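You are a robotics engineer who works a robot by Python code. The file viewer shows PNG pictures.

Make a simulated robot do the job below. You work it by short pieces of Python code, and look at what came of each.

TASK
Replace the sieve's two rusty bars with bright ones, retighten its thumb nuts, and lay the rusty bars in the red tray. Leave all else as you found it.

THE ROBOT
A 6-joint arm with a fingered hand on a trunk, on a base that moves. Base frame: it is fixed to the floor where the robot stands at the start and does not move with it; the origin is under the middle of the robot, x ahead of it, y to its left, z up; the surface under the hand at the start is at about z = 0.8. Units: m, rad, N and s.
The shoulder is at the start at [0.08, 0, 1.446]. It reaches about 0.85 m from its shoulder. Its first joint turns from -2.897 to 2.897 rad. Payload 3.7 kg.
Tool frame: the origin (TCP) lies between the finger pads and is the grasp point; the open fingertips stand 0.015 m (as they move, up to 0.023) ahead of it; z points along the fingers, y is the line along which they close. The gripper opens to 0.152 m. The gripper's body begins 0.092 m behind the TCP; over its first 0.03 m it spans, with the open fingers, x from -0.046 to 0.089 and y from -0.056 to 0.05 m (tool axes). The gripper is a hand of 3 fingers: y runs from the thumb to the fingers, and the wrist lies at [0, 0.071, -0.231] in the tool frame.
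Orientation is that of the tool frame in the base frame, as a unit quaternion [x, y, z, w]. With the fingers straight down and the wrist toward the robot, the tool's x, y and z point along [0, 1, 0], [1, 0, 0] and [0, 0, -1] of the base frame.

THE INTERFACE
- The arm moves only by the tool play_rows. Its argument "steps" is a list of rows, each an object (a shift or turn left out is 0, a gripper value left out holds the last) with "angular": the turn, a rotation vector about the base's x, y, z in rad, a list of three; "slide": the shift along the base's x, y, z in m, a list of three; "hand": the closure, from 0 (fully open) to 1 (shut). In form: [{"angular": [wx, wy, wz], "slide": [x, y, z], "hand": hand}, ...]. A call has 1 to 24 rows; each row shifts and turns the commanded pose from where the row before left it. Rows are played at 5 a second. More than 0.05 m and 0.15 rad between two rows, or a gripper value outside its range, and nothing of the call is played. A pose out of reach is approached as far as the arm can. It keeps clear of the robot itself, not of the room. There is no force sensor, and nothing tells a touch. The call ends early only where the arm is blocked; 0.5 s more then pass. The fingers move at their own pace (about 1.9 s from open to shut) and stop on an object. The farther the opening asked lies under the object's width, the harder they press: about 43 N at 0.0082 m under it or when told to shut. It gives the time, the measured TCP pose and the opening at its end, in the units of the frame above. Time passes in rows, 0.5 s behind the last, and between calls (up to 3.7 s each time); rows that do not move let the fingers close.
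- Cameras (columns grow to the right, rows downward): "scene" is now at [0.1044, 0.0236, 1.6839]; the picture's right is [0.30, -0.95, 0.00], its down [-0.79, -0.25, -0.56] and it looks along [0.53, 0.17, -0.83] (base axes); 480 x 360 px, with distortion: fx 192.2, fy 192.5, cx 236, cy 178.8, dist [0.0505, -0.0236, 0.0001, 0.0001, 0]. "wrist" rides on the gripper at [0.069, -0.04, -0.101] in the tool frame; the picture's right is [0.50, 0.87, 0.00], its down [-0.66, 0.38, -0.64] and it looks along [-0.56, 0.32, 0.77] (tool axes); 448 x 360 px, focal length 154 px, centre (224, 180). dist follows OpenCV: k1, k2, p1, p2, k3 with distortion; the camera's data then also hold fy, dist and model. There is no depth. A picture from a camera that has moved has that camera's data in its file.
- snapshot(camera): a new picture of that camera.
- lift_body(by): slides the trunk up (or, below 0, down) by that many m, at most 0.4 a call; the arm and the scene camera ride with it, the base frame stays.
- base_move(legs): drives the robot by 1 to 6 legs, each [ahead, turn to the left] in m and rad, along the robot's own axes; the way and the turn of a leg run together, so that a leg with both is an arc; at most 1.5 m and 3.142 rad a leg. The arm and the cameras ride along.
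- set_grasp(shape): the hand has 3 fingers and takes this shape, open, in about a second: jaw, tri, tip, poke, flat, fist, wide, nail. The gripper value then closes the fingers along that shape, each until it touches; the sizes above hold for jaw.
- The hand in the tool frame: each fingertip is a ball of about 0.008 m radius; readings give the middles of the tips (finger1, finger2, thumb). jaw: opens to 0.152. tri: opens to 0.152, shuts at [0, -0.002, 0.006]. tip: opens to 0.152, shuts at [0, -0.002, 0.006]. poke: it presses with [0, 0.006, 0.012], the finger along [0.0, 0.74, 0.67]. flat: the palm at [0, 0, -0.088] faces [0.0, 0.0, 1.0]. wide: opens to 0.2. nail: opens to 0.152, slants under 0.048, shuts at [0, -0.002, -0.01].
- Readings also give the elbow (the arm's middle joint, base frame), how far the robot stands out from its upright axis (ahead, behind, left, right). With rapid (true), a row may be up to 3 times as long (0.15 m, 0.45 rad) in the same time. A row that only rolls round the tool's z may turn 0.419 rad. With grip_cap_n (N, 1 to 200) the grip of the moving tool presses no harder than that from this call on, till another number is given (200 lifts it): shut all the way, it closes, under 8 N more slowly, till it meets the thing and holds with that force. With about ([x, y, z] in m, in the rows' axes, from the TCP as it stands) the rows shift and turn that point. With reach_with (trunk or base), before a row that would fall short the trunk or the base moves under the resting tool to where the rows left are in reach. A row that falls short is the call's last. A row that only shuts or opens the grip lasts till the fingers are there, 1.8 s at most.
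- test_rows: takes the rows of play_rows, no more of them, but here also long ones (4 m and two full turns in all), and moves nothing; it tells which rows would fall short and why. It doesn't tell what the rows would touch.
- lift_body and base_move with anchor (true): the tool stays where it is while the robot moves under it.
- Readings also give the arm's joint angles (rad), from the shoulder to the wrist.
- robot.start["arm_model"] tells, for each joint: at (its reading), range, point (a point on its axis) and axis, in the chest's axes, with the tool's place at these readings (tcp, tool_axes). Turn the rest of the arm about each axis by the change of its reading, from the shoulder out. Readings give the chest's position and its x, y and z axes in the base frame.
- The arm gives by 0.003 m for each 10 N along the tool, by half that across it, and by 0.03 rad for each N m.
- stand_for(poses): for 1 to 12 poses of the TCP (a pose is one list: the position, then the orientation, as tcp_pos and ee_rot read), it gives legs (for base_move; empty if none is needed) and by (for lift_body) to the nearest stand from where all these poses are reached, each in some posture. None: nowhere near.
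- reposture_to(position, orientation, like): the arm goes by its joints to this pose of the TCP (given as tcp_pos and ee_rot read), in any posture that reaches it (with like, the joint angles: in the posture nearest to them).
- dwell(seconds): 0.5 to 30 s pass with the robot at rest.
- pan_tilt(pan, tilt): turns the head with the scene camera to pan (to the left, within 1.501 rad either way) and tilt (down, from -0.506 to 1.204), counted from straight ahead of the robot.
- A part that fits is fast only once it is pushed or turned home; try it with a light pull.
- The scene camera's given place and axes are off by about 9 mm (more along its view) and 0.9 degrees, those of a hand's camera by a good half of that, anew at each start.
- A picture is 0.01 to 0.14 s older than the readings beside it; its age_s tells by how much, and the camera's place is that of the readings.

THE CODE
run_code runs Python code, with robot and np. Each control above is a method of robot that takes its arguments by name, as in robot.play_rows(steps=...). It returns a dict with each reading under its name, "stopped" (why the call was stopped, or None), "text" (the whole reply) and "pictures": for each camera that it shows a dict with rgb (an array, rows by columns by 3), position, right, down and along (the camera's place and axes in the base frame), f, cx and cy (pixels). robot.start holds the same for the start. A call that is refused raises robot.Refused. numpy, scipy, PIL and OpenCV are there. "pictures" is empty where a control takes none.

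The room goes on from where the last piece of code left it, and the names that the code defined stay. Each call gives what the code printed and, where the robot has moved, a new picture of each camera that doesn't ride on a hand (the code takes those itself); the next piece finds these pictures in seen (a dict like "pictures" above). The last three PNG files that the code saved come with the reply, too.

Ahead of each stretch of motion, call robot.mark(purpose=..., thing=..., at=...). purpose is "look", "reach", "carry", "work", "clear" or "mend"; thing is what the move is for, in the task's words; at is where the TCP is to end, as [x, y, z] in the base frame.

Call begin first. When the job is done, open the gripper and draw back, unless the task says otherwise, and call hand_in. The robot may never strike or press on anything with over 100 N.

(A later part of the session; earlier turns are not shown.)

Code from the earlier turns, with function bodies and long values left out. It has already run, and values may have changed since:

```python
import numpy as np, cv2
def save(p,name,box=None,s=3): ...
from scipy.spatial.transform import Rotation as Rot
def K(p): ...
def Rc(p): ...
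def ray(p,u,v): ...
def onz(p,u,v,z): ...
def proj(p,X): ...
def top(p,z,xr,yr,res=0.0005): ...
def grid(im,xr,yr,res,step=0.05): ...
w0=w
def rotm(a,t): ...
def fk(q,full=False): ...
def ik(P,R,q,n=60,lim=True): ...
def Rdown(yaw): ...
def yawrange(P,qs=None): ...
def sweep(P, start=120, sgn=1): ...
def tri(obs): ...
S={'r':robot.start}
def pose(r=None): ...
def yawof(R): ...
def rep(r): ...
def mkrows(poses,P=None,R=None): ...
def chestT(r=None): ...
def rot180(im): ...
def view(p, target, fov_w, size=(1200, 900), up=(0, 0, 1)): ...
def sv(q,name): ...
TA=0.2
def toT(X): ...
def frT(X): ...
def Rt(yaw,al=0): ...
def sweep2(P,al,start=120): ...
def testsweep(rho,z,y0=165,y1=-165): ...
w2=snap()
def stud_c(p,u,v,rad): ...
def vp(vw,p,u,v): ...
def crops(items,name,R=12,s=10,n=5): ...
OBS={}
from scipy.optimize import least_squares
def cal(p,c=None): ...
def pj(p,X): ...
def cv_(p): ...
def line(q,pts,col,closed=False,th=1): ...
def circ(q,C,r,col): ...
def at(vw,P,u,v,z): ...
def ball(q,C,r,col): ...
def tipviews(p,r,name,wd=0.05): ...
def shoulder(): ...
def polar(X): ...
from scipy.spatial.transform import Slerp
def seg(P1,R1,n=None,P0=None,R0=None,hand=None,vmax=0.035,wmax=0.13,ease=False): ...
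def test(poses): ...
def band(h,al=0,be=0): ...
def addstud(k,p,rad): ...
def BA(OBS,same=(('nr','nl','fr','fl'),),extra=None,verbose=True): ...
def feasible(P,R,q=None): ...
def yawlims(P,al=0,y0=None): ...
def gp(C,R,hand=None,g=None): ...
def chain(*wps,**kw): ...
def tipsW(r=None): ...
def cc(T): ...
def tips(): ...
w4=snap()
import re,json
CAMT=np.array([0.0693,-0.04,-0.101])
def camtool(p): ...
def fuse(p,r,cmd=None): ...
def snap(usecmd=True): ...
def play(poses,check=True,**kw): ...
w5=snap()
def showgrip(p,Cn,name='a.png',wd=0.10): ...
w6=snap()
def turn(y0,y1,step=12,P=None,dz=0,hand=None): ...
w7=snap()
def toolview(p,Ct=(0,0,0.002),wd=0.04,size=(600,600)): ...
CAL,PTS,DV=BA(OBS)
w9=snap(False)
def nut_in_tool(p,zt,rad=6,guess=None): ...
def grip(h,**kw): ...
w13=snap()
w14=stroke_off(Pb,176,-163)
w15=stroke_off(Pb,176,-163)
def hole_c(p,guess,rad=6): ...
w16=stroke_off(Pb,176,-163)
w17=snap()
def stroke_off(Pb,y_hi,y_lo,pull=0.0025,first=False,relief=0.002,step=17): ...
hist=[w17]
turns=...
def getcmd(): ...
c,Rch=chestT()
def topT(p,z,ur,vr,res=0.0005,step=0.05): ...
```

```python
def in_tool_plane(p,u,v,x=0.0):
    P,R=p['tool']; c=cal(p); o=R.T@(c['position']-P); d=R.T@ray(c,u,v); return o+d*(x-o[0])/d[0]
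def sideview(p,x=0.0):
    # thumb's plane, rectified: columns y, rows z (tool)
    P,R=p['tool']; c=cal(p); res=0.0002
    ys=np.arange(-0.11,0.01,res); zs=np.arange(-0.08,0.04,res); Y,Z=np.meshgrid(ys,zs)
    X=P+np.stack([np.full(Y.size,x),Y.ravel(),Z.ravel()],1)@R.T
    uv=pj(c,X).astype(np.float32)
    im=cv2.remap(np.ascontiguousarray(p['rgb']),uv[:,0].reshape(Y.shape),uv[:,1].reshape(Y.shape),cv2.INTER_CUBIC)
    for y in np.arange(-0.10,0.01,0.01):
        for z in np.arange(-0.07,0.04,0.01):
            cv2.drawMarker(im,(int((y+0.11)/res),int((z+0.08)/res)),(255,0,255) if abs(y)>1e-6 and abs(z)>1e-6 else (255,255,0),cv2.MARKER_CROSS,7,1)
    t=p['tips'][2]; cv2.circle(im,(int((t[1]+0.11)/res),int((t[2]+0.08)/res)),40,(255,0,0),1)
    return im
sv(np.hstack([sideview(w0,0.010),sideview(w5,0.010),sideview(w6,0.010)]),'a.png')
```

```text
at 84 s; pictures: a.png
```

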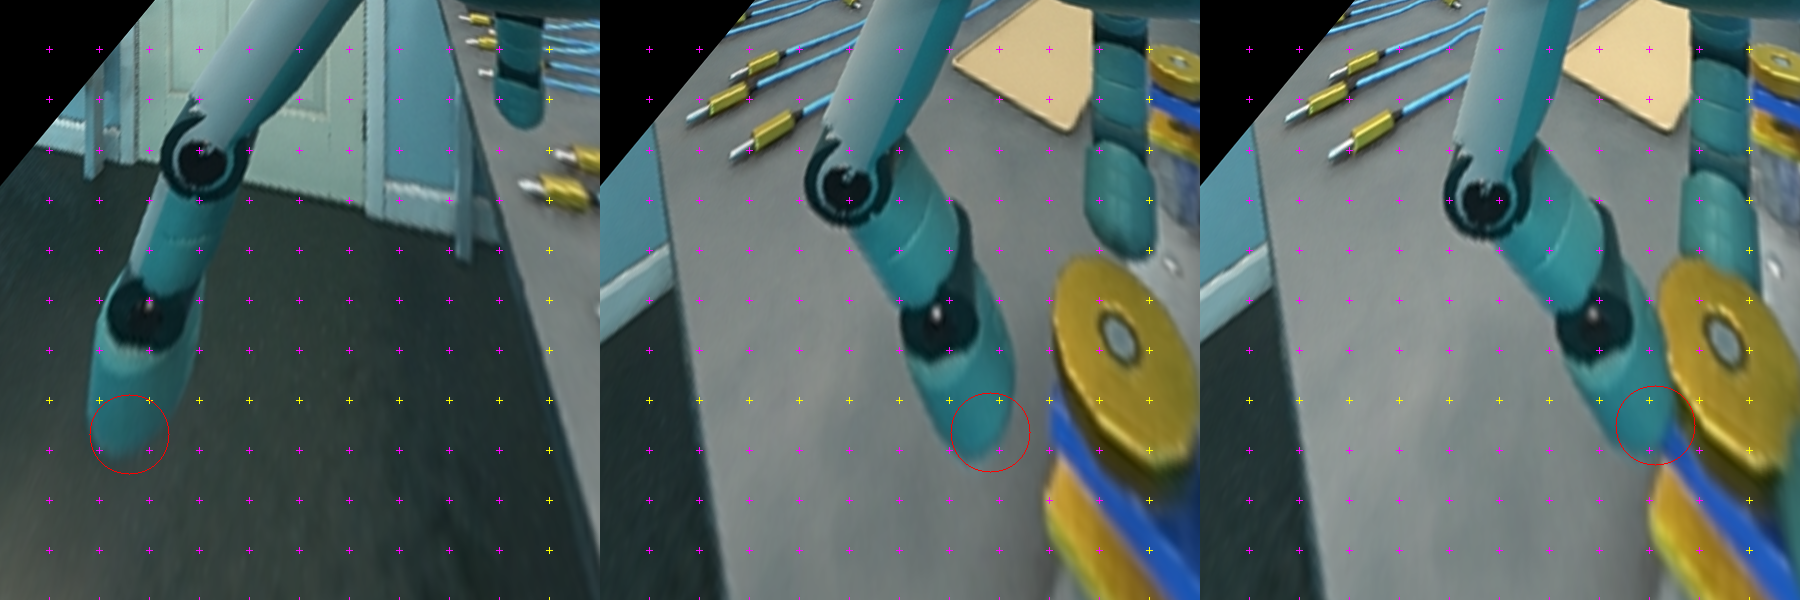

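```python
S['P']=getcmd()
robot.mark(purpose='carry',thing='near right thumb nut (to the table)',at=frT([0.60,-0.23,0.818]).tolist())
P=S['P'].copy()
play([(P+[0,0,dz],Rt(y),None) for dz,y in ((0.003,176),(0.008,176),(0.015,175),(0.025,170))]); tips()
w18=snap(); sv(toolview(w18,(0,0,0.02),wd=0.12,size=(1000,800)),'a.png')
```

```text
t 85.4 P [0.6027 0.0482 0.9277] yaw 169.6 z [-0.001  0.002 -1.   ] w 0.0254 stopped None q [0.028, 0.152, 0.0, 1.602, -0.216, -1.089, -2.801] chest [0.1072, 0.0055, 1.4761]
  dev mm [ 0.2 -0.9  1.8] deg [ 0.09  0.07 -0.39]
tips [[0.017, 0.0101, 0.0051], [-0.0165, 0.0095, 0.0048], [-0.0005, -0.0175, 0.0048]] centre tool (array([0.0004, 0.0013, 0.0049]), np.float64(0.01879734547884625)) world [0.6014 0.048  0.9228]
at 85 s; pictures: scene, a.png
```

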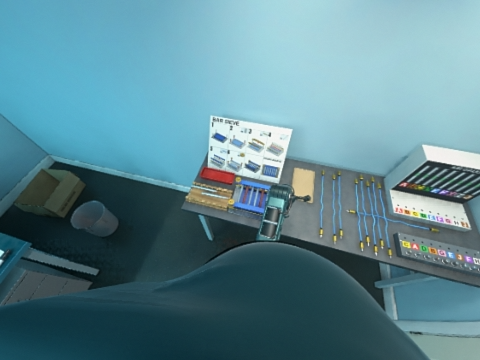

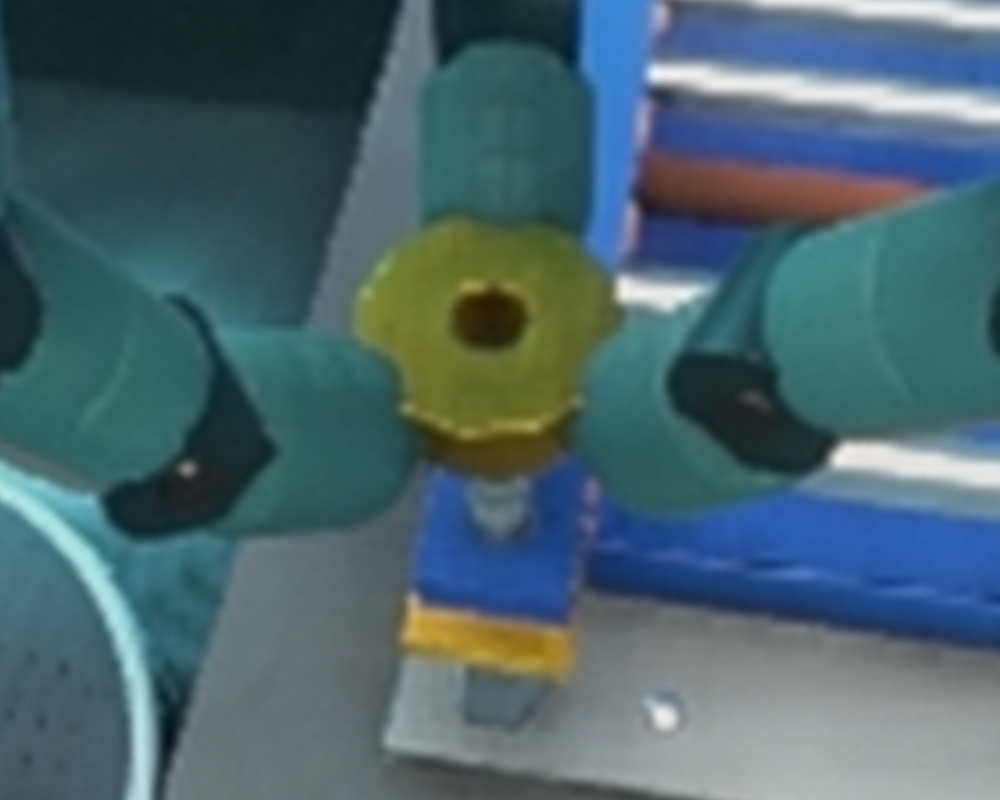

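```python
print(getcmd(),S['P'],w18['given'][0]-w18['tool'][1]@CAMT)
def sync():
    P=getcmd(); print('sync mm',((P-S['P'])*1000).round(1)); S['P']=P
sync()
def spline(wps,vmax=0.04,wmax=0.13,slow=None):
    # smooth path through (P,R) way points, evenly timed with ease in and out
    from scipy.interpolate import PchipInterpolator,CubicSpline
    Ps=np.array([S['P']]+[w[0] for w in wps]); Rs=[S['R']]+[w[1] for w in wps]
    d=[max(np.linalg.norm(Ps[i+1]-Ps[i])/(wps[i][3] if len(wps[i])>3 else vmax),Rot.from_matrix(Rs[i+1]@Rs[i].T).magnitude()/wmax,0.5) for i in range(len(wps))]
    t=np.r_[0,np.cumsum(d)]; f=PchipInterpolator(t,Ps); sl=Slerp(t,Rot.from_matrix(np.array(Rs)))
    n=int(np.ceil(t[-1]))
    while True:
        ts=np.linspace(0,t[-1],n+1)[1:]; ts[-1]=t[-1]
        out=[(f(x),sl(min(x,t[-1])).as_matrix(),wps[min(np.searchsorted(t,x-1e-9)-1,len(wps)-1)][2]) for x in ts]
        rows=mkrows(out)
        if max(np.linalg.norm(r['slide']) for r in rows)<0.049 and max(np.linalg.norm(r['angular']) for r in rows)<0.148: return out
        n+=1
PK={'nr':frT([0.60,-0.23,0.818])}
print(polar(PK['nr']),yawlims(PK['nr'],y0=150))
path=spline([(frT([0.60,-0.15,0.925]),Rt(158),None),(PK['nr']+[0,0,0.05],Rt(150),None),(PK['nr']+[0,0,0.012],Rt(150),None,0.02),(PK['nr']+[0,0,0.003],Rt(150),None,0.006)])
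print(len(path)); play(path); tips()
w19=snap(); sv(toolview(w19,(0,0,0.01),wd=0.12,size=(1000,800)),'a.png'); save(w19,'b.png',None,2)
```

```text
[0.6027 0.0489 0.9262] [0.6025 0.0491 0.9259] [0.6034 0.051  0.9271]
sync mm [ 0.2 -0.2  0.4]
(np.float64(0.4642054694685697), np.float64(-15.450334010427103), np.float64(-0.658092)) [106, 160]
8
t 87.5 P [ 0.6335 -0.105   0.8215] yaw 149.6 z [-0.002 -0.001 -1.   ] w 0.0257 stopped None q [0.372, 0.393, 0.0, 0.827, -0.367, -0.574, -2.592] chest [0.1071, 0.0054, 1.4761]
  dev mm [-0.2  1.2  0.5] deg [-0.06  0.1  -0.41]
tips [[0.017, 0.0101, 0.0051], [-0.0165, 0.0095, 0.0048], [-0.0005, -0.0175, 0.0048]] centre tool (array([0.0004, 0.0013, 0.0049]), np.float64(0.01879734547884625)) world [ 0.6322 -0.1047  0.8166]
at 87 s; pictures: scene, a.png, b.png
```

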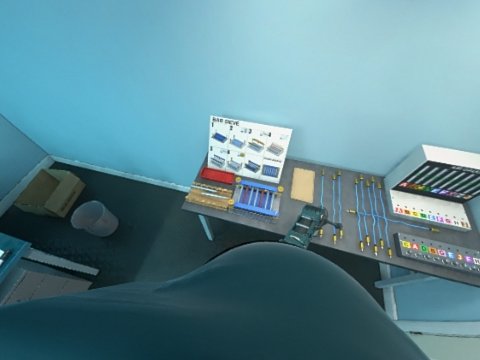

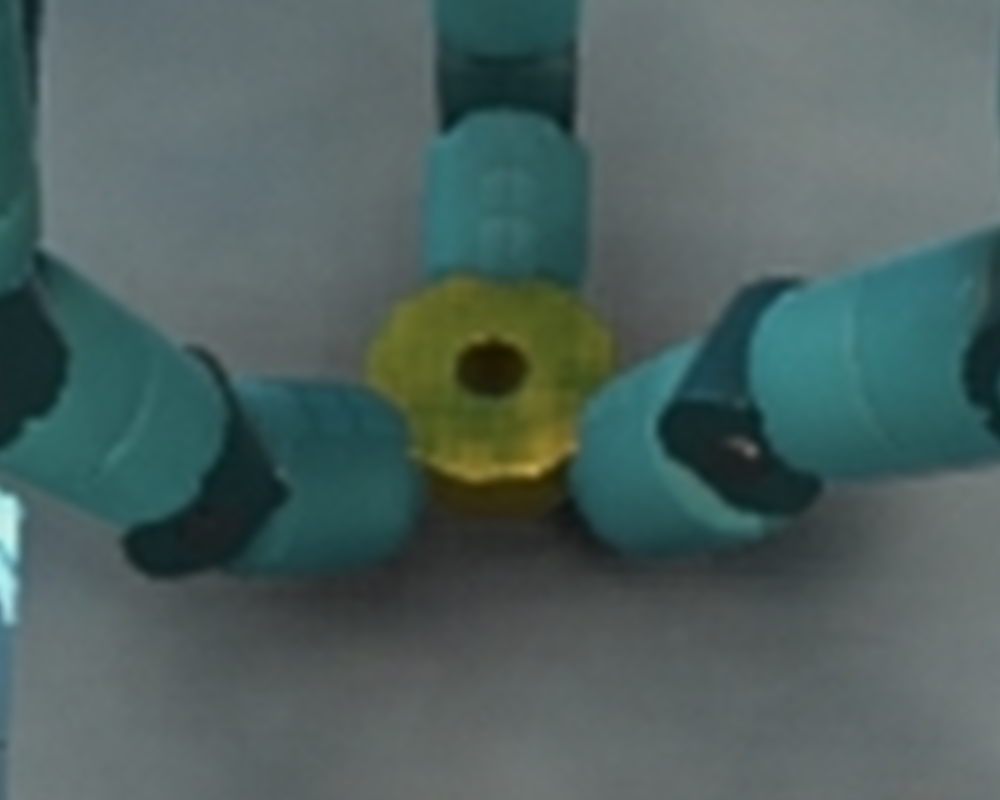

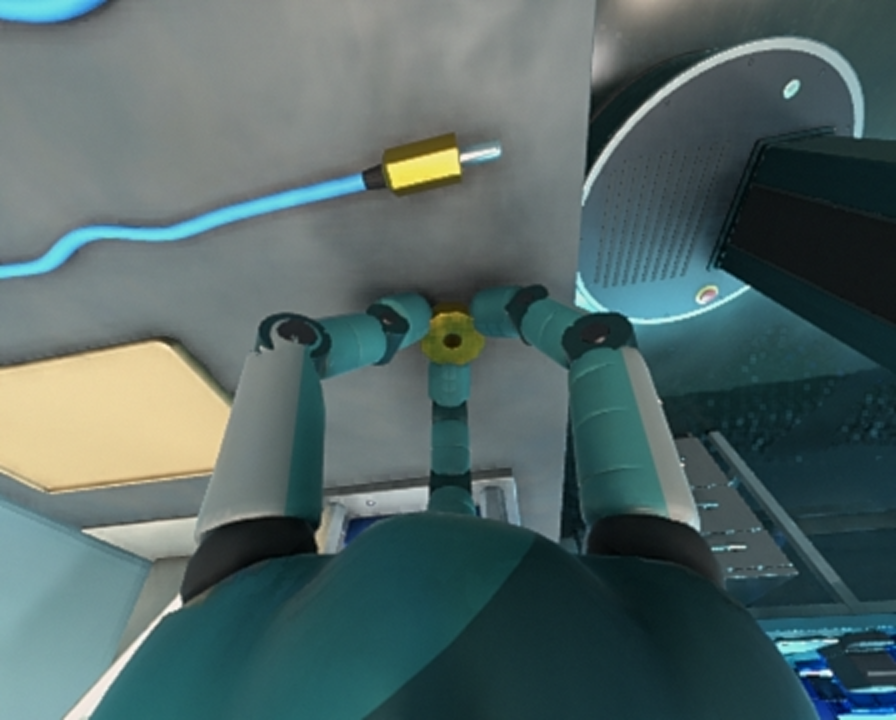

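```python
z0=S['r']['tcp_pos'][2]
r=play([(PK['nr']+[0,0,0.001],S['R'],None),(PK['nr']-[0,0,0.001],S['R'],None)],check=False); print(r['tcp_pos'][2]-z0, getcmd()); tips()
w20=snap(); sv(np.hstack([toolview(x,wd=0.06)['rgb'] for x in (w19,w20)]),'a.png')
```

```text
t 88.4 P [ 0.6339 -0.105   0.8161] yaw 149.6 z [ 0.  0. -1.] w 0.0255 stopped None q [0.372, 0.403, 0.0, 0.791, -0.382, -0.55, -2.573] chest [0.1073, 0.0053, 1.4761]
  dev mm [ 0.2  1.2 -0.9] deg [ 0.    0.   -0.41]
-0.00539999999999996 [ 0.6333 -0.106   0.8169]
tips [[0.017, 0.0101, 0.0051], [-0.0165, 0.0095, 0.0048], [-0.0005, -0.0175, 0.0048]] centre tool (array([0.0004, 0.0013, 0.0049]), np.float64(0.01879734547884625)) world [ 0.6326 -0.1047  0.8112]
at 88 s; pictures: scene, a.png
```

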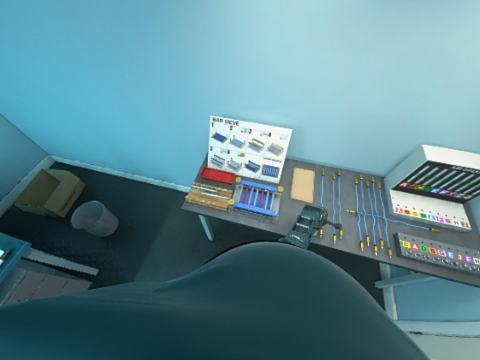

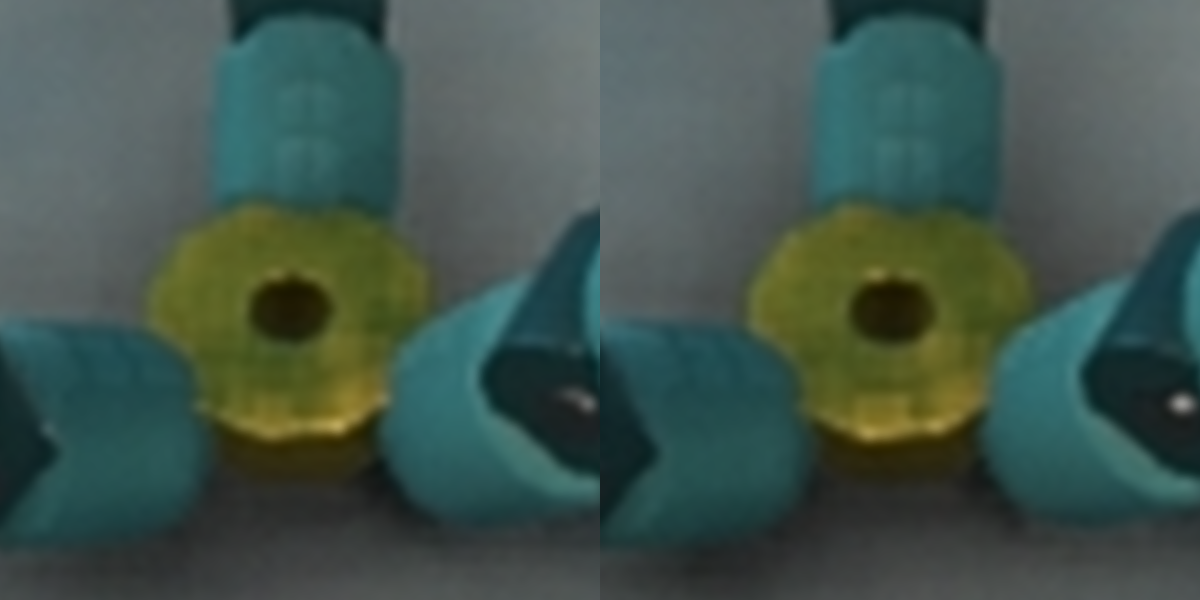

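```python
z0=S['r']['tcp_pos'][2]; q0_=S['r']['joint angles']
r=play([(S['P']-[0,0,0.0025],S['R'],None)],check=False); print(r['tcp_pos'][2]-z0, getcmd(),S['P']); tips()
w21=snap(); sv(np.hstack([toolview(x,wd=0.06)['rgb'] for x in (w20,w21)]),'a.png')
```

```text
t 89.1 P [ 0.6334 -0.106   0.8151] yaw 149.6 z [ 0.  0. -1.] w 0.0255 stopped None q [0.372, 0.408, 0.0, 0.773, -0.389, -0.539, -2.564] chest [0.1069, 0.0071, 1.4765]
  dev mm [-0.3  0.2  0.6] deg [ 0.    0.   -0.41]
-0.0010000000000000009 [ 0.6338 -0.1056  0.8149] [ 0.6337 -0.1062  0.8145]
tips [[0.017, 0.0101, 0.0051], [-0.016, 0.0099, 0.0049], [-0.0005, -0.0175, 0.0048]] centre tool (array([0.0006, 0.0012, 0.0049]), np.float64(0.01870973719210937)) world [ 0.6321 -0.1059  0.8102]
at 89 s; pictures: scene, a.png
```

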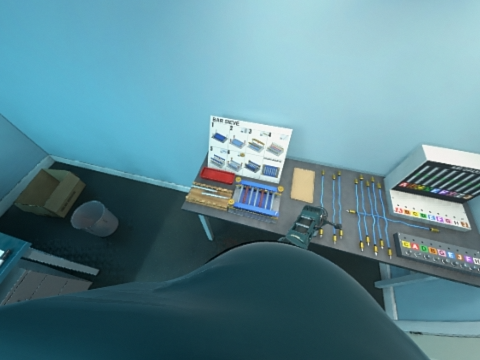

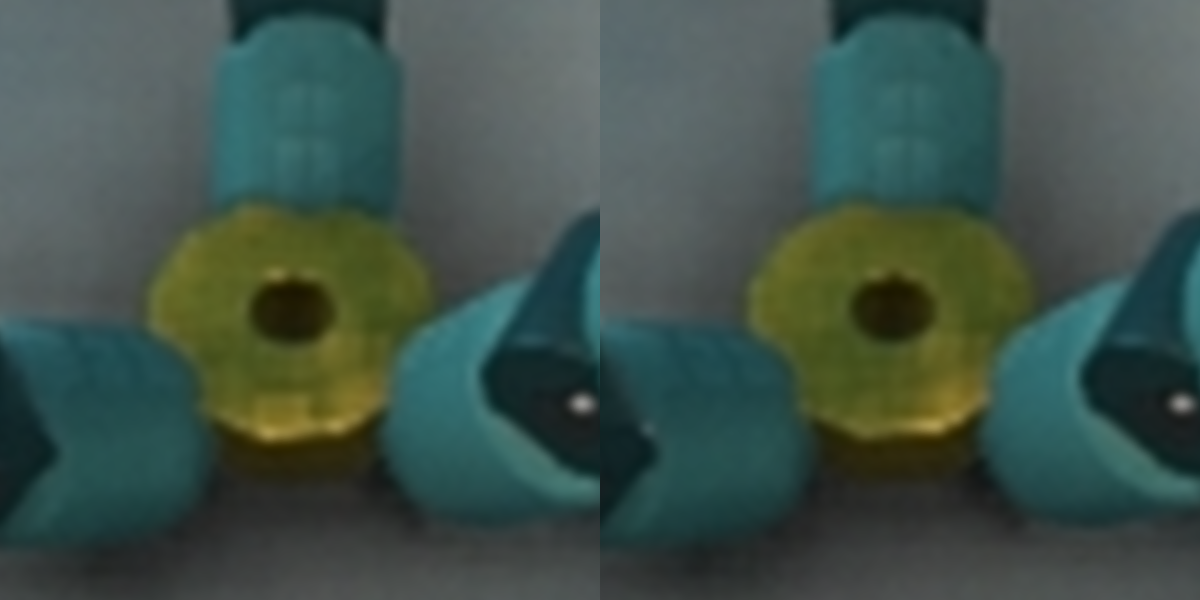

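```python
def flow_shift(pa,pb,pts,zs):
    ga=cv2.cvtColor(pa['rgb'],cv2.COLOR_RGB2GRAY); gb=cv2.cvtColor(pb['rgb'],cv2.COLOR_RGB2GRAY)
    pts=np.array(pts,np.float32)
    nb,st,er=cv2.calcOpticalFlowPyrLK(ga,gb,pts.reshape(-1,1,2),None,winSize=(15,15),maxLevel=2,criteria=(3,50,0.001))
    nb=nb[:,0]; ca=cal(pa); X=np.array([onz(ca,u,v,z) for (u,v),z in zip(pts,zs)])
    def f(x):
        q=dict(ca); q['position']=ca['position']+x[:3]; M=Rot.from_rotvec(x[3:]).as_matrix()@Rc(ca); q['right'],q['down'],q['along']=M.T
        return np.r_[(pj(q,X)-nb).ravel()/0.1,x[3:]/0.001]
    s=least_squares(f,np.zeros(6),loss='soft_l1',x_scale=0.001); return (s.x[:3]*1000).round(2),s.x[3:].round(4),np.abs(s.fun).mean().round(2)
pts=[(249,75),(228,68),(193,76),(195,96),(230,90),(183,89),(85,171),(25,244),(40,117),(185,251),(255,235)]
zs=[0.805,0.808,0.808,0.808,0.808,0.805,0.802,0.802,0.803,0.805,0.805]
print(flow_shift(w19,w20,pts,zs),flow_shift(w20,w21,pts,zs))
W4=cal(w4);W19=cal(w19)
print(tri([(W19,250/1,75),(W4,146/2,241/2)]))
print(tri([(W19,87,171),(W4,412/2,372/2),(cal(w2),242/3,135/3)]))
```

```text
(array([ 0.29,  0.19, -3.6 ]), array([-0.0032, -0.002 , -0.0001]), np.float64(1.26)) (array([-0.23,  0.01, -1.19]), array([ 0.0004, -0.0001, -0.0002]), np.float64(0.81))
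(array([ 0.6161, -0.1735,  0.8038]), [array([-1.4,  0.9]), array([-0.8, -0.6])])
(array([ 0.8266, -0.0245,  0.7288]), [array([22.7,  8. ]), array([-10. ,  -3.7]), array([-6.3, 16.2])])
at 89 s; pictures: none, as the robot has not moved
```

```python
PK['nr']=np.r_[S['P'][:2],0.8158]
robot.mark(purpose='clear',thing='near right thumb nut',at=frT([0.59,-0.15,0.94]).tolist())
grip(0.68)
path=spline([(PK['nr']+[0,0,0.02],Rt(150),None,0.015),(frT([0.595,-0.21,0.90]),Rt(145),None),(frT([0.58,-0.15,0.94]),Rt(135),None)])
play(path)
w22=snap(); sv(view(cal(w22),PK['nr']-[0,0,0.005],0.15),'a.png')
robot.mark(purpose='reach',thing='near left thumb nut',at=(PTS['nl']+[0,0,0.0025]).tolist())
r=robot.base_move(legs=[[0.031,0]]); rep(r); S['R']=pose()[1]; S['R']=Rt(yawof(S['R'])); sync()
print(polar(PTS['nl']),yawlims(PTS['nl']+[0,0,0.0025]),yawlims(PTS['nl']+[0,0,0.007]))
```

```text
t 90.9 P [ 0.6341 -0.106   0.8136] yaw 149.6 z [-0.002 -0.001 -1.   ] w 0.0414 stopped None q [0.374, 0.41, 0.0, 0.764, -0.391, -0.534, -2.562] chest [0.1073, 0.0055, 1.4771]
  dev mm [ 0.4  0.2 -0.9] deg [-0.06  0.1  -0.41]
t 93.3 P [ 0.5982 -0.0293  0.9417] yaw 134.5 z [-0.001  0.002 -1.   ] w 0.0482 stopped None q [0.141, 0.195, 0.0, 1.6, -0.497, -1.304, -2.33] chest [0.107, 0.0054, 1.4772]
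  dev mm [-0.   2.5  1.7] deg [ 0.11  0.04 -0.48]
t 94.1 P [ 0.6374 -0.0242  0.938 ] yaw 134.7 z [-0.01   0.003 -1.   ] w 0.0482 stopped None q [0.141, 0.195, 0.0, 1.6, -0.497, -1.306, -2.33] chest [0.15, 0.0123, 1.4759]
sync mm [32.4  7.   2.1]
(np.float64(0.40822266426392234), np.float64(35.29671194390299), np.float64(-0.5851521702098998)) [-139, 209] [63, 209]
at 94 s; pictures: scene, a.png
```

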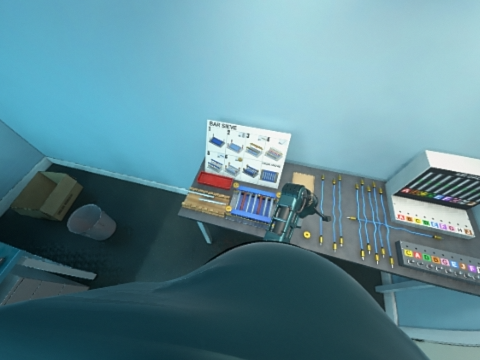

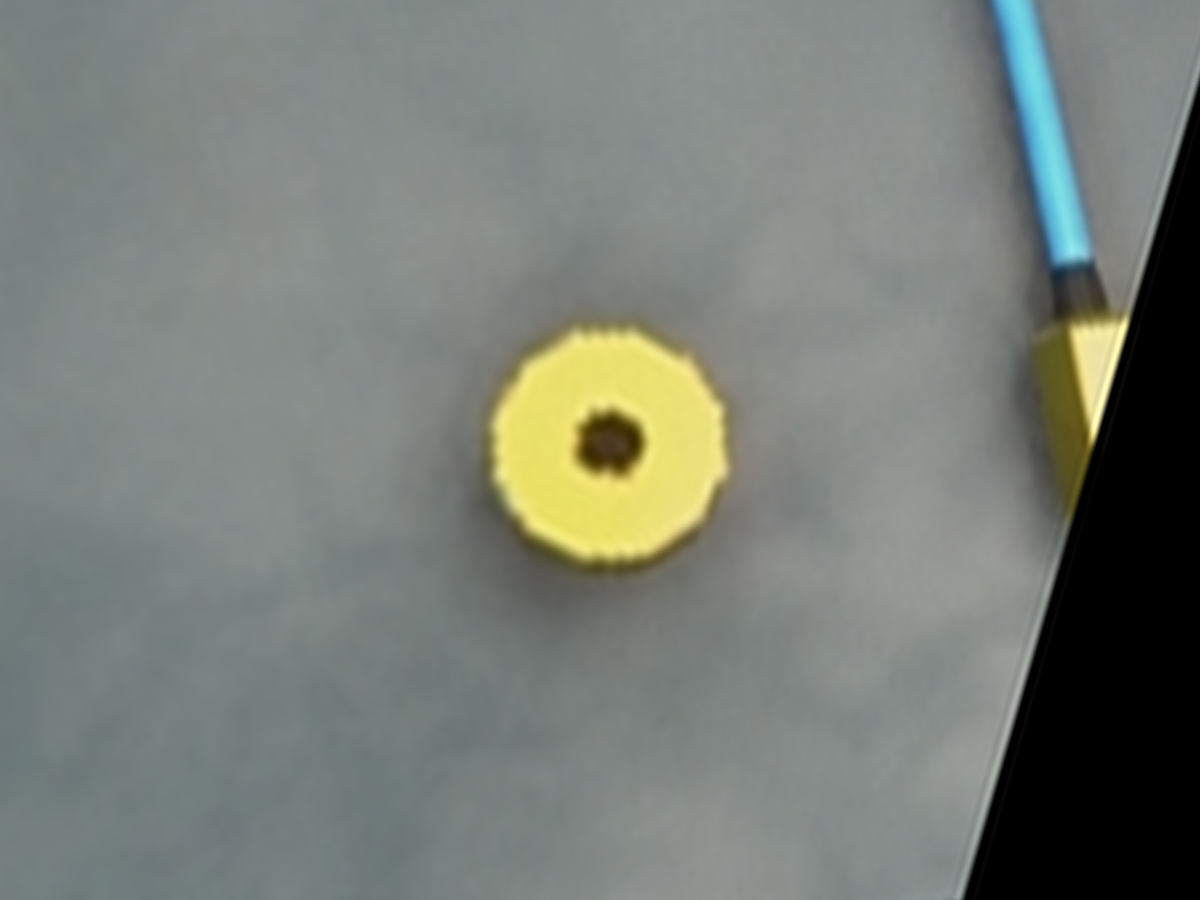

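```python
Pn=PTS['nl']+[0,0,0.0028]
path=spline([(Pn+[0.01,-0.05,0.04],Rt(125),0.68),(Pn+[0,0,0.02],Rt(112),0.68,0.025),(Pn,Rt(98),0.68,0.008)])
play(path); tips()
print(polar(PTS['nl']),yawlims(Pn),yawlims(Pn+[0,0,0.004]))
w23=snap(); showgrip(w23,PTS['nl']); print(nut_in_tool(w23,0.0028))
```

```text
t 96.9 P [0.5631 0.2615 0.8936] yaw 97.8 z [ 0.004  0.002 -1.   ] w 0.0483 stopped None q [-0.592, 0.529, 0.0, 0.887, -0.576, -1.813, -0.99] chest [0.1379, 0.0112, 1.477]
  dev mm [0.8 1.4 0.7] deg [ 0.13 -0.22 -0.2 ]
tips [[0.028, 0.0157, 0.0059], [-0.028, 0.0165, 0.0066], [0.0001, -0.0315, 0.006]] centre tool (array([-0.0002,  0.0005,  0.0062]), np.float64(0.03203802422377824)) world [0.5633 0.2621 0.8874]
(np.float64(0.41877166410845945), np.float64(34.46358002980389), np.float64(-0.5869001702098999)) [-140, 208] [-140, 208]
(array([0.0026, 0.0003, 0.0028]), array([-0.0026, -0.    , -0.0028]))
at 97 s; pictures: scene, a.png
```

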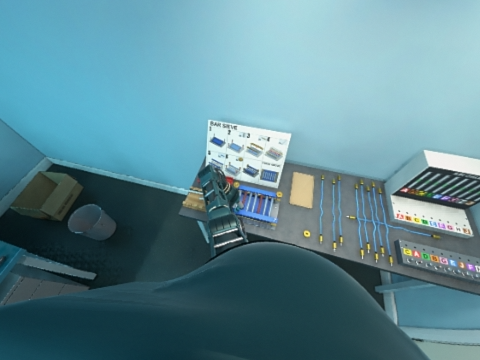

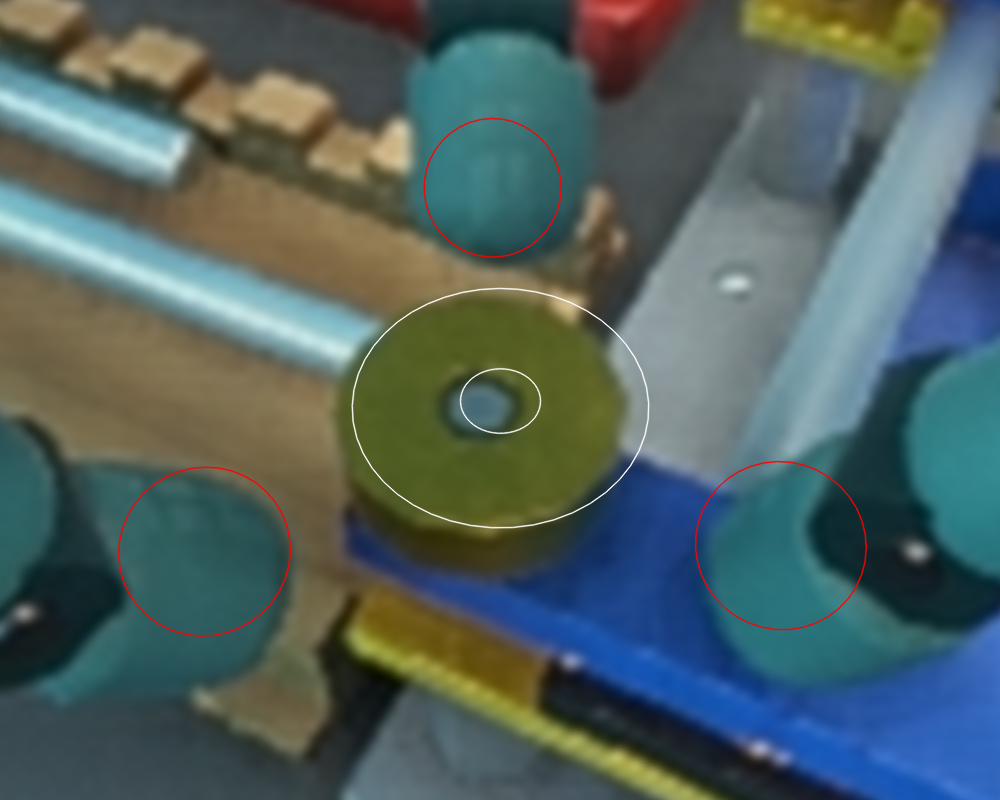

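```python
OBS['nl'].append((w23,*stud_c(w23,*pj(cal(w23),PTS['nl'])[0],6)))
Pn=Pn+[-0.0014,-0.0002,0]
robot.mark(purpose='work',thing='near left thumb nut (unscrew)',at=Pn.tolist())
play([(Pn,Rt(90),None)]+turn(90,-134,19,P=Pn)); tips()
w24=snap(); print(nut_in_tool(w24,0.0028)); sync()
OBS['nl'].append((w24,*stud_c(w24,*pj(cal(w24),PTS['nl'])[0],6)))
r1=play([(S['P'],S['R'],1.0)]+turn(-134,-122,6)+turn(-122,204,17,P=Pn,dz=0.0009)); tips()
w25=snap(); print(getcmd(),S['P'])
sv(np.hstack([toolview(x,wd=0.06)['rgb'] for x in (w24,w25)]),'a.png'); save(w24,'b.png',None,2)
```

```text
t 99.9 P [0.5613 0.2605 0.8944] yaw -134.4 z [ 0. -0. -1.] w 0.0494 stopped None q [-0.417, 0.15, 0.0, 1.477, 0.182, -0.949, 2.857] chest [0.1376, 0.011, 1.477]
  dev mm [0.4 0.6 1.5] deg [ 0.    0.   -0.41]
tips [[0.028, 0.0157, 0.0059], [-0.028, 0.0165, 0.0066], [0.0, -0.0328, 0.0066]] centre tool (array([-0.0002, -0.0003,  0.0064]), np.float64(0.032468844492059085)) world [0.5614 0.2609 0.888 ]
(array([-0.0002, -0.0021,  0.0028]), array([ 0.0013,  0.0016, -0.0028]))
sync mm [ 0.3 -0.1  0.1]
t 106.0 P [0.5617 0.2602 0.8943] yaw -156.2 z [-0.001  0.003 -1.   ] w 0.0281 stopped None q [-0.49, 0.15, 0.0, 1.478, -0.175, -0.951, -2.866] chest [0.1392, 0.0106, 1.4776]
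  dev mm [0.8 0.3 0.5] deg [ 0.16  0.03 -0.17]
tips [[0.0151, 0.0087, 0.0046], [-0.0167, 0.0101, 0.0051], [0.0001, -0.0203, 0.0038]] centre tool (array([-0.0013, -0.0012,  0.0045]), np.float64(0.019135423106177583)) world [0.5623 0.2619 0.8898]
[0.5607 0.2597 0.8922] [0.5609 0.2599 0.8938]
at 106 s; pictures: scene, a.png, b.png
```

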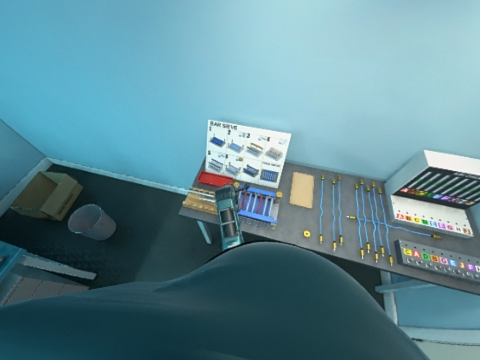

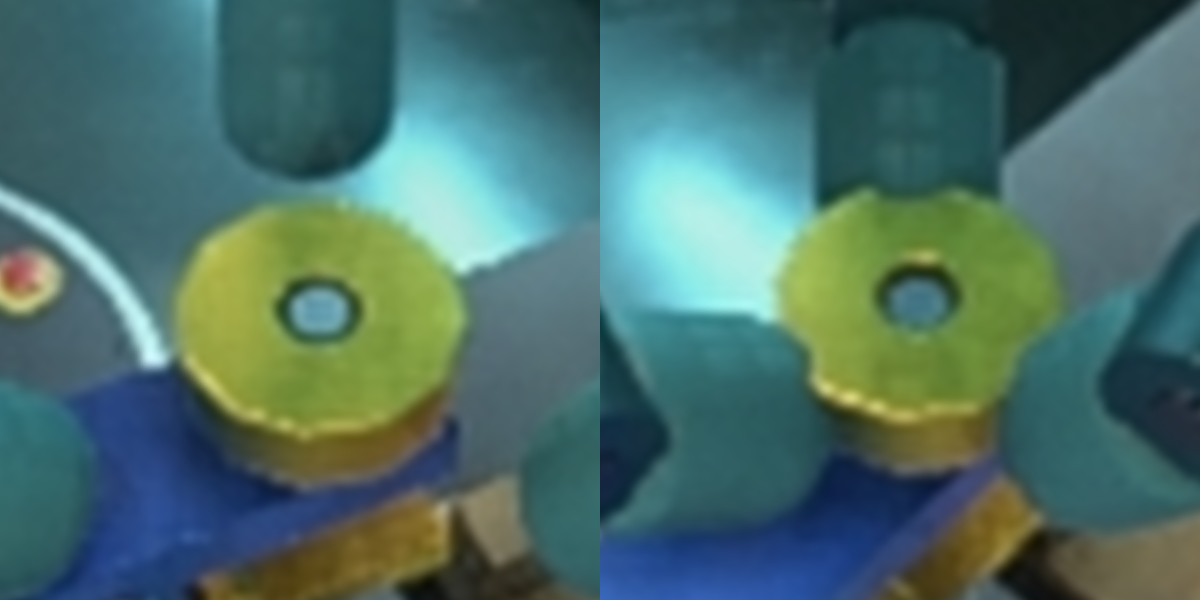

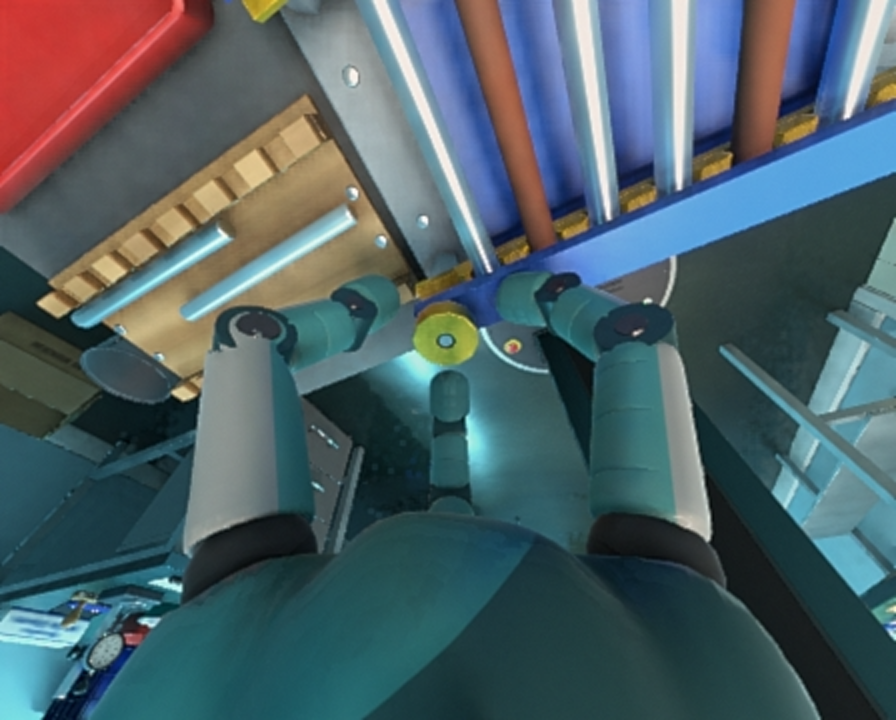

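```python
def est():
    # best guess of the real tool position: reading, joint model and commanded pose
    c,Rch=chestT(); return pose()[0],Rch@fk(np.array(S['r']['joint angles']))[0]+c,getcmd()
def regrip(Pb,y_from,y_to,relief=0.0):
    Pb=np.array(Pb); sg=np.sign(y_to-y_from)
    S['P']=getcmd()
    Pm=S['P']-[0,0,relief]
    play(([(Pm,S['R'],None)] if relief else [])+[(Pm,S['R'],0.68),(Pb,Rt(y_from+8*sg),None)]+turn(y_from+8*sg,y_to,19,P=Pb))
    print('  est',*est())
def drive(y0,y1,dz,step=17):
    P=S['P'].copy()
    r=play([(P,S['R'],1.0)]+turn(y0,y1,step,P=P,dz=dz)); print('  est',*est(),'mine',S['P']); return r
def pull(d=0.0025):
    z0=S['r']['tcp_pos'][2]; a=snap()
    r=play([(S['P']+[0,0,d],S['R'],None)],check=False); b=snap()
    print('PULL followed',round(r['tcp_pos'][2]-z0,4)); return a,b
xy=np.array([0.5610,0.2609]); hist=[w25]; turns=338
for i in range(4):
    Pb=np.r_[xy,max(0.8928,0.8911+turns/360*0.001)]
    regrip(Pb,204,-134); drive(-134,204,0.0009); turns+=338; hist.append(snap())
a,b=pull()
sv(np.hstack([toolview(x,wd=0.05,size=(360,420))['rgb'] for x in hist+[b]]),'a.png')
```

```text
t 111.4 P [0.5603 0.2632 0.8948] yaw -134.2 z [ 0.001 -0.003 -1.   ] w 0.0495 stopped None q [-0.422, 0.152, 0.0, 1.478, 0.178, -0.953, 2.859] chest [0.1381, 0.0113, 1.4766]
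  dev mm [-0.7  2.3  2. ] deg [-0.15 -0.06 -0.16]
  est [0.5603 0.2632 0.8948] [0.5606 0.2629 0.8945] [0.5606 0.261  0.8931]
t 116.9 P [0.5602 0.2627 0.8949] yaw -155.9 z [ 0.    -0.007 -1.   ] w 0.0232 stopped None q [-0.501, 0.155, 0.0, 1.475, -0.187, -0.956, -2.857] chest [0.1365, 0.0106, 1.4768]
  dev mm [-0.8  1.8  1.2] deg [-0.41 -0.    0.08]
  est [0.5602 0.2627 0.8949] [0.5595 0.2626 0.8952] [0.5612 0.2611 0.8931] mine [0.561  0.2609 0.8937]
t 123.0 P [0.5614 0.2599 0.8936] yaw -134.0 z [ 0.004 -0.002 -1.   ] w 0.0485 stopped None q [-0.419, 0.147, 0.0, 1.48, 0.182, -0.948, 2.854] chest [0.1369, 0.011, 1.4768]
  dev mm [ 0.4 -1.   0.6] deg [-0.09 -0.21 -0.05]
  est [0.5614 0.2599 0.8936] [0.5591 0.2612 0.8938] [0.5609 0.261  0.8924]
t 129.1 P [0.5623 0.2607 0.8942] yaw -155.9 z [-0.01  -0.001 -1.   ] w 0.0273 stopped None q [-0.489, 0.154, 0.0, 1.475, -0.168, -0.955, -2.876] chest [0.1384, 0.0103, 1.4753]
  dev mm [ 1.3 -0.2  0.3] deg [-0.04  0.57  0.08]
  est [0.5623 0.2607 0.8942] [0.5618 0.2599 0.8928] [0.5612 0.2604 0.8929] mine [0.561  0.2609 0.8939]
t 134.4 P [0.5595 0.2605 0.8944] yaw -134.3 z [-0.001 -0.002 -1.   ] w 0.0498 stopped None q [-0.421, 0.148, 0.0, 1.48, 0.18, -0.953, 2.859] chest [0.1375, 0.0108, 1.4776]
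  dev mm [-1.5 -0.4  0.5] deg [-0.11  0.04 -0.31]
  est [0.5595 0.2605 0.8944] [0.5587 0.2614 0.8947] [0.5609 0.2611 0.8945]
t 140.3 P [0.5592 0.2603 0.8948] yaw -155.8 z [-0.004  0.    -1.   ] w 0.0264 stopped None q [-0.496, 0.148, 0.0, 1.484, -0.173, -0.955, -2.868] chest [0.1376, 0.0106, 1.4776]
  dev mm [-1.8 -0.6 -0. ] deg [0.03 0.25 0.24]
  est [0.5592 0.2603 0.8948] [0.5589 0.2615 0.8957] [0.5609 0.2611 0.8943] mine [0.561  0.2609 0.8948]
t 145.6 P [0.5616 0.2599 0.895 ] yaw -134.2 z [ 0.002 -0.001 -1.   ] w 0.0489 stopped None q [-0.415, 0.152, 0.0, 1.478, 0.185, -0.953, 2.854] chest [0.1379, 0.0109, 1.4776]
  dev mm [ 0.6 -1.   0.1] deg [-0.04 -0.11 -0.16]
  est [0.5616 0.2599 0.895 ] [0.5616 0.261  0.8957] [0.561  0.2613 0.8945]
t 151.5 P [0.5632 0.2608 0.8946] yaw -155.8 z [ 0.007 -0.004 -1.   ] w 0.0244 stopped None q [-0.496, 0.15, 0.0, 1.484, -0.182, -0.953, -2.866] chest [0.14, 0.0116, 1.4765]
  dev mm [ 2.2 -0.1 -1.2] deg [-0.25 -0.38  0.24]
  est [0.5632 0.2608 0.8946] [0.5633 0.2621 0.8954] [0.561  0.2613 0.8948] mine [0.561  0.2609 0.8958]
t 152.2 P [0.5627 0.2615 0.8964] yaw -155.5 z [ 0.005 -0.003 -1.   ] w 0.0244 stopped None q [-0.496, 0.148, 0.0, 1.491, -0.178, -0.958, -2.875] chest [0.14, 0.012, 1.4764]
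  dev mm [ 1.7  0.6 -1.9] deg [-0.19 -0.29  0.5 ]
PULL followed 0.0018
at 152 s; pictures: scene
```

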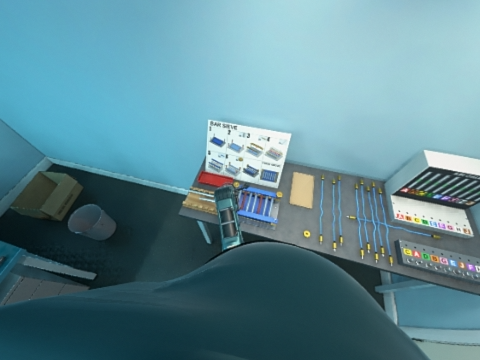

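```python
sv(np.hstack([toolview(x,wd=0.05,size=(360,420))['rgb'] for x in hist[1:]+[b]]),'b.png')
print([stud_c(x,225,169,6) for x in (a,b)])
save(b,'c.png',None,2)
```

```text
[(np.float64(224.12), np.float64(173.96)), (np.float64(223.94), np.float64(173.94))]
at 152 s; pictures: b.png, c.png
```

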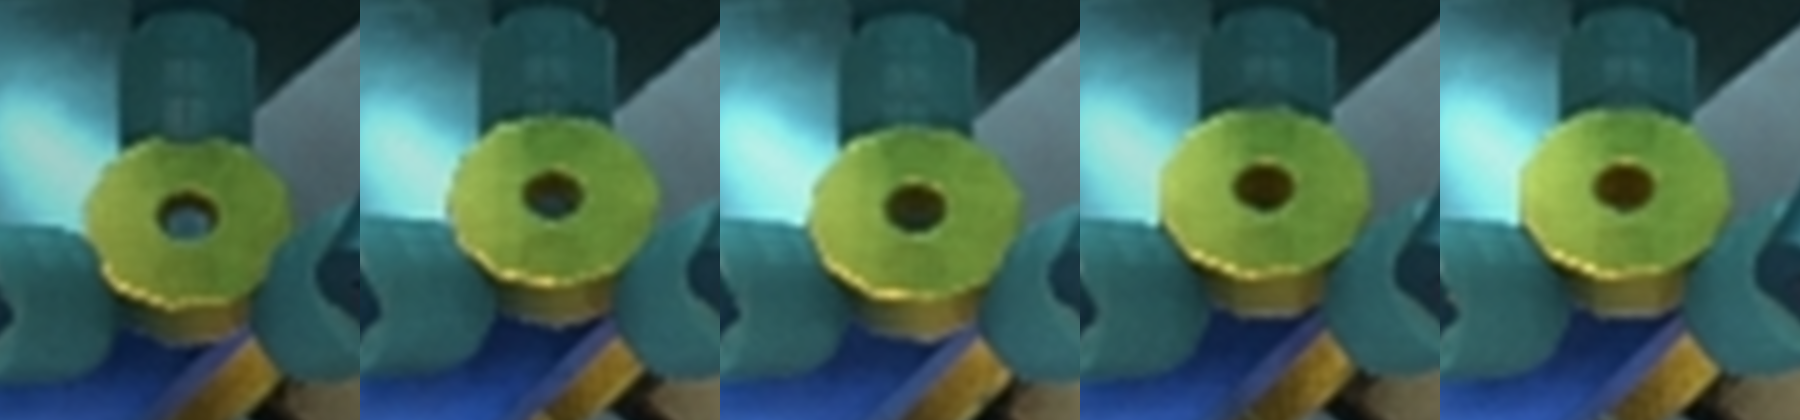

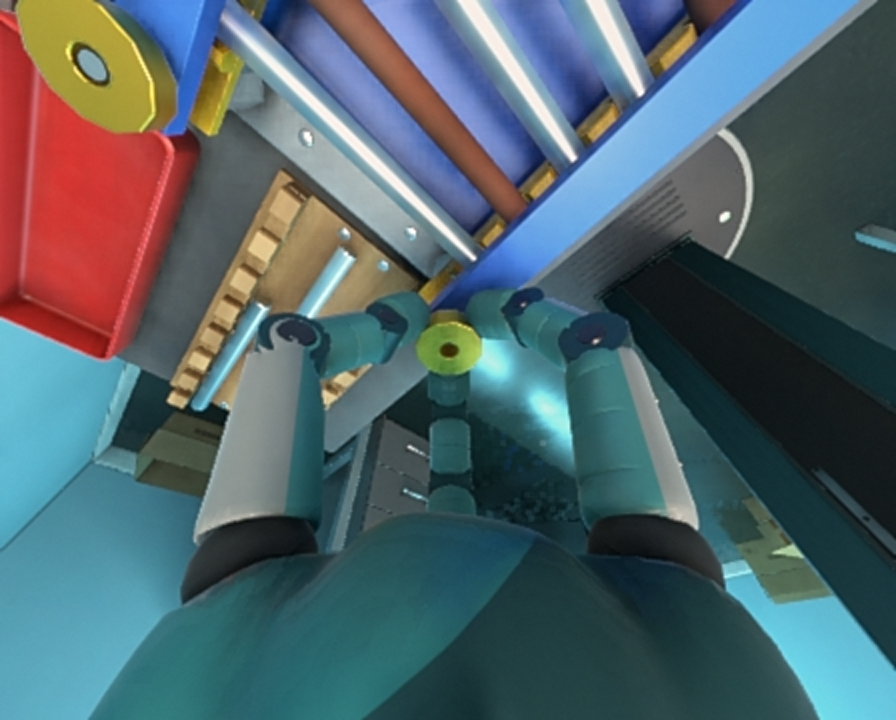

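```python
def nut_fit(p,show=None,z0=0.0):
    # fit the nut's top outline (free, not covered by fingers) is hard; use hole centre on the line of the finger axis
    P,R=p['tool']; c=cal(p); u,v=stud_c(p,225,171,7)
    o=R.T@(c['position']-P); d=R.T@ray(c,u,v)
    tgt=np.array([0.0012,-0.0001]); t=((tgt-o[:2])@d[:2])/(d[:2]@d[:2]); return o+d*t
for x in (w6,w7,w18,w21,b): print(nut_fit(x),cc(x['tips'])[0])
sync()
PK['nl']=frT([0.60,-0.168,0.8158])
robot.mark(purpose='carry',thing='near left thumb nut (to the table)',at=PK['nl'].tolist())
P=S['P'].copy()
play([(P+[0,0,dz],Rt(y),None) for dz,y in ((0.003,204),(0.008,204),(0.016,203),(0.028,197))]); tips()
w26=snap(); print(nut_fit(w26)); sv(toolview(w26,(0,0,0.02),wd=0.12,size=(1000,800)),'a.png')
```

```text
[0.0013 0.     0.0022] [0.0005 0.0006 0.005 ]
[0.0015 0.0004 0.0026] [0.0007 0.001  0.0048]
[0.0014 0.0003 0.0035] [0.0004 0.0013 0.0049]
[0.0015 0.0005 0.0033] [0.0006 0.0012 0.0049]
[ 0.0006 -0.0011 -0.0035] [-0.0012  0.0004  0.0055]
sync mm [-0.   0.4 -1.1]
t 153.5 P [0.5605 0.2618 0.9243] yaw -162.7 z [ 0.003  0.    -1.   ] w 0.0248 stopped None q [-0.52, 0.154, 0.0, 1.59, -0.265, -1.093, -2.73] chest [0.1388, 0.0114, 1.4769]
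  dev mm [-0.5  0.5 -0.9] deg [ 0.02 -0.16  0.31]
tips [[0.0153, 0.0095, 0.0052], [-0.0173, 0.0102, 0.0061], [0.0002, -0.0184, 0.0052]] centre tool (array([-0.0012,  0.0004,  0.0055]), np.float64(0.018847827599590725)) world [0.5598 0.2628 0.9188]
[ 0.0004 -0.0015 -0.0039]
at 154 s; pictures: scene, a.png
```

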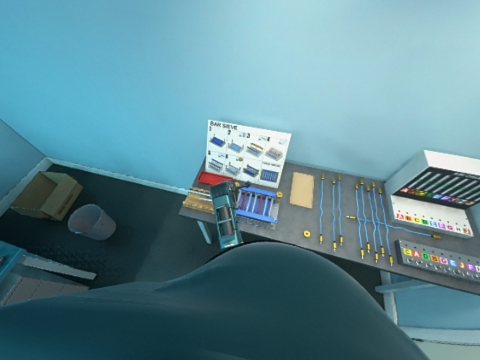

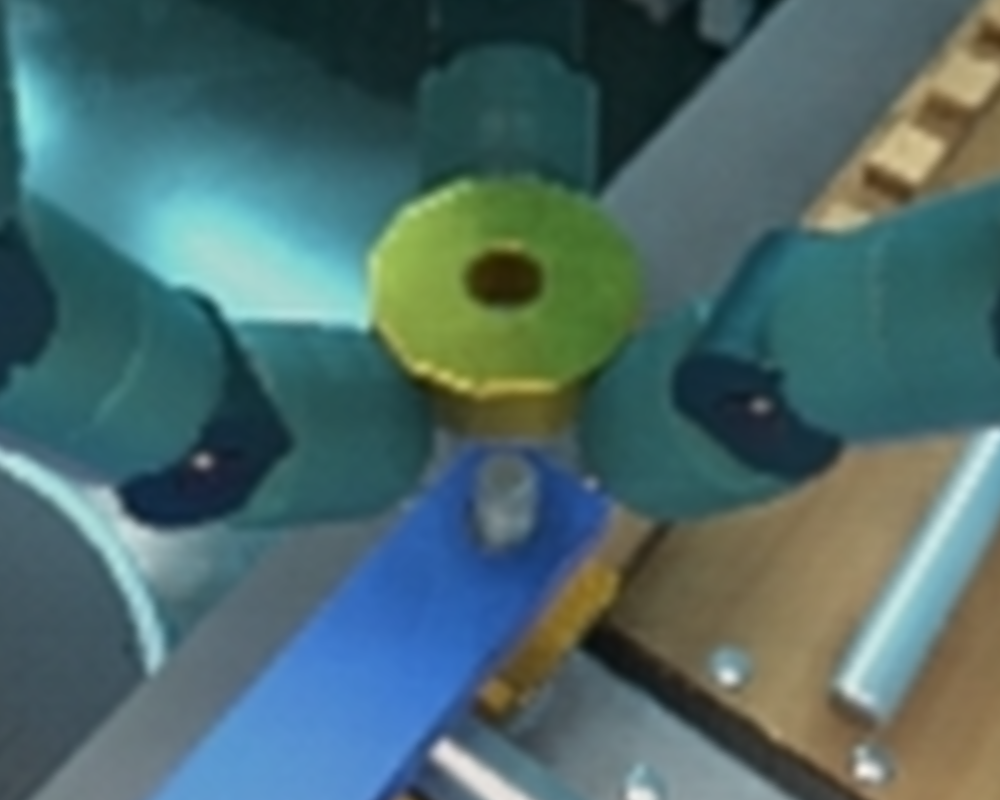

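```python
PK['nl']=frT([0.60,-0.168,0.815])
path=spline([(frT([0.60,-0.02,0.935]),Rt(172),None),(frT([0.60,-0.15,0.92]),Rt(152),None),(PK['nl']+[0,0,0.05],Rt(150),None,0.025),(PK['nl']+[0,0,0.012],Rt(150),None,0.015),(PK['nl'],Rt(150),None,0.005)])
print(len(path)); play(path); tips()
a=snap()
robot.mark(purpose='clear',thing='near left thumb nut',at=frT([0.60,-0.15,0.94]).tolist())
grip(0.77); b=snap()
sv(np.hstack([toolview(x,wd=0.08)['rgb'] for x in (a,b)]),'a.png')
```

```text
15
t 157.0 P [ 0.6203 -0.046   0.8156] yaw 150.4 z [-0.002 -0.001 -1.   ] w 0.0242 stopped None q [0.248, 0.194, 0.0, 1.112, -0.422, -0.698, -2.48] chest [0.1384, 0.0112, 1.4769]
  dev mm [-1.1 -0.6  0.6] deg [-0.06  0.1   0.41]
tips [[0.0153, 0.0095, 0.0052], [-0.0173, 0.0102, 0.0061], [0.0002, -0.0184, 0.0052]] centre tool (array([-0.0012,  0.0004,  0.0055]), np.float64(0.018847827599590725)) world [ 0.6205 -0.0448  0.8101]
t 158.5 P [ 0.6202 -0.0461  0.8156] yaw 150.5 z [-0.002 -0.001 -1.   ] w 0.0359 stopped None q [0.248, 0.194, 0.0, 1.112, -0.424, -0.698, -2.48] chest [0.1385, 0.0111, 1.4769]
  dev mm [-1.2 -0.7  0.6] deg [-0.06  0.1   0.51]
at 159 s; pictures: scene, a.png
```

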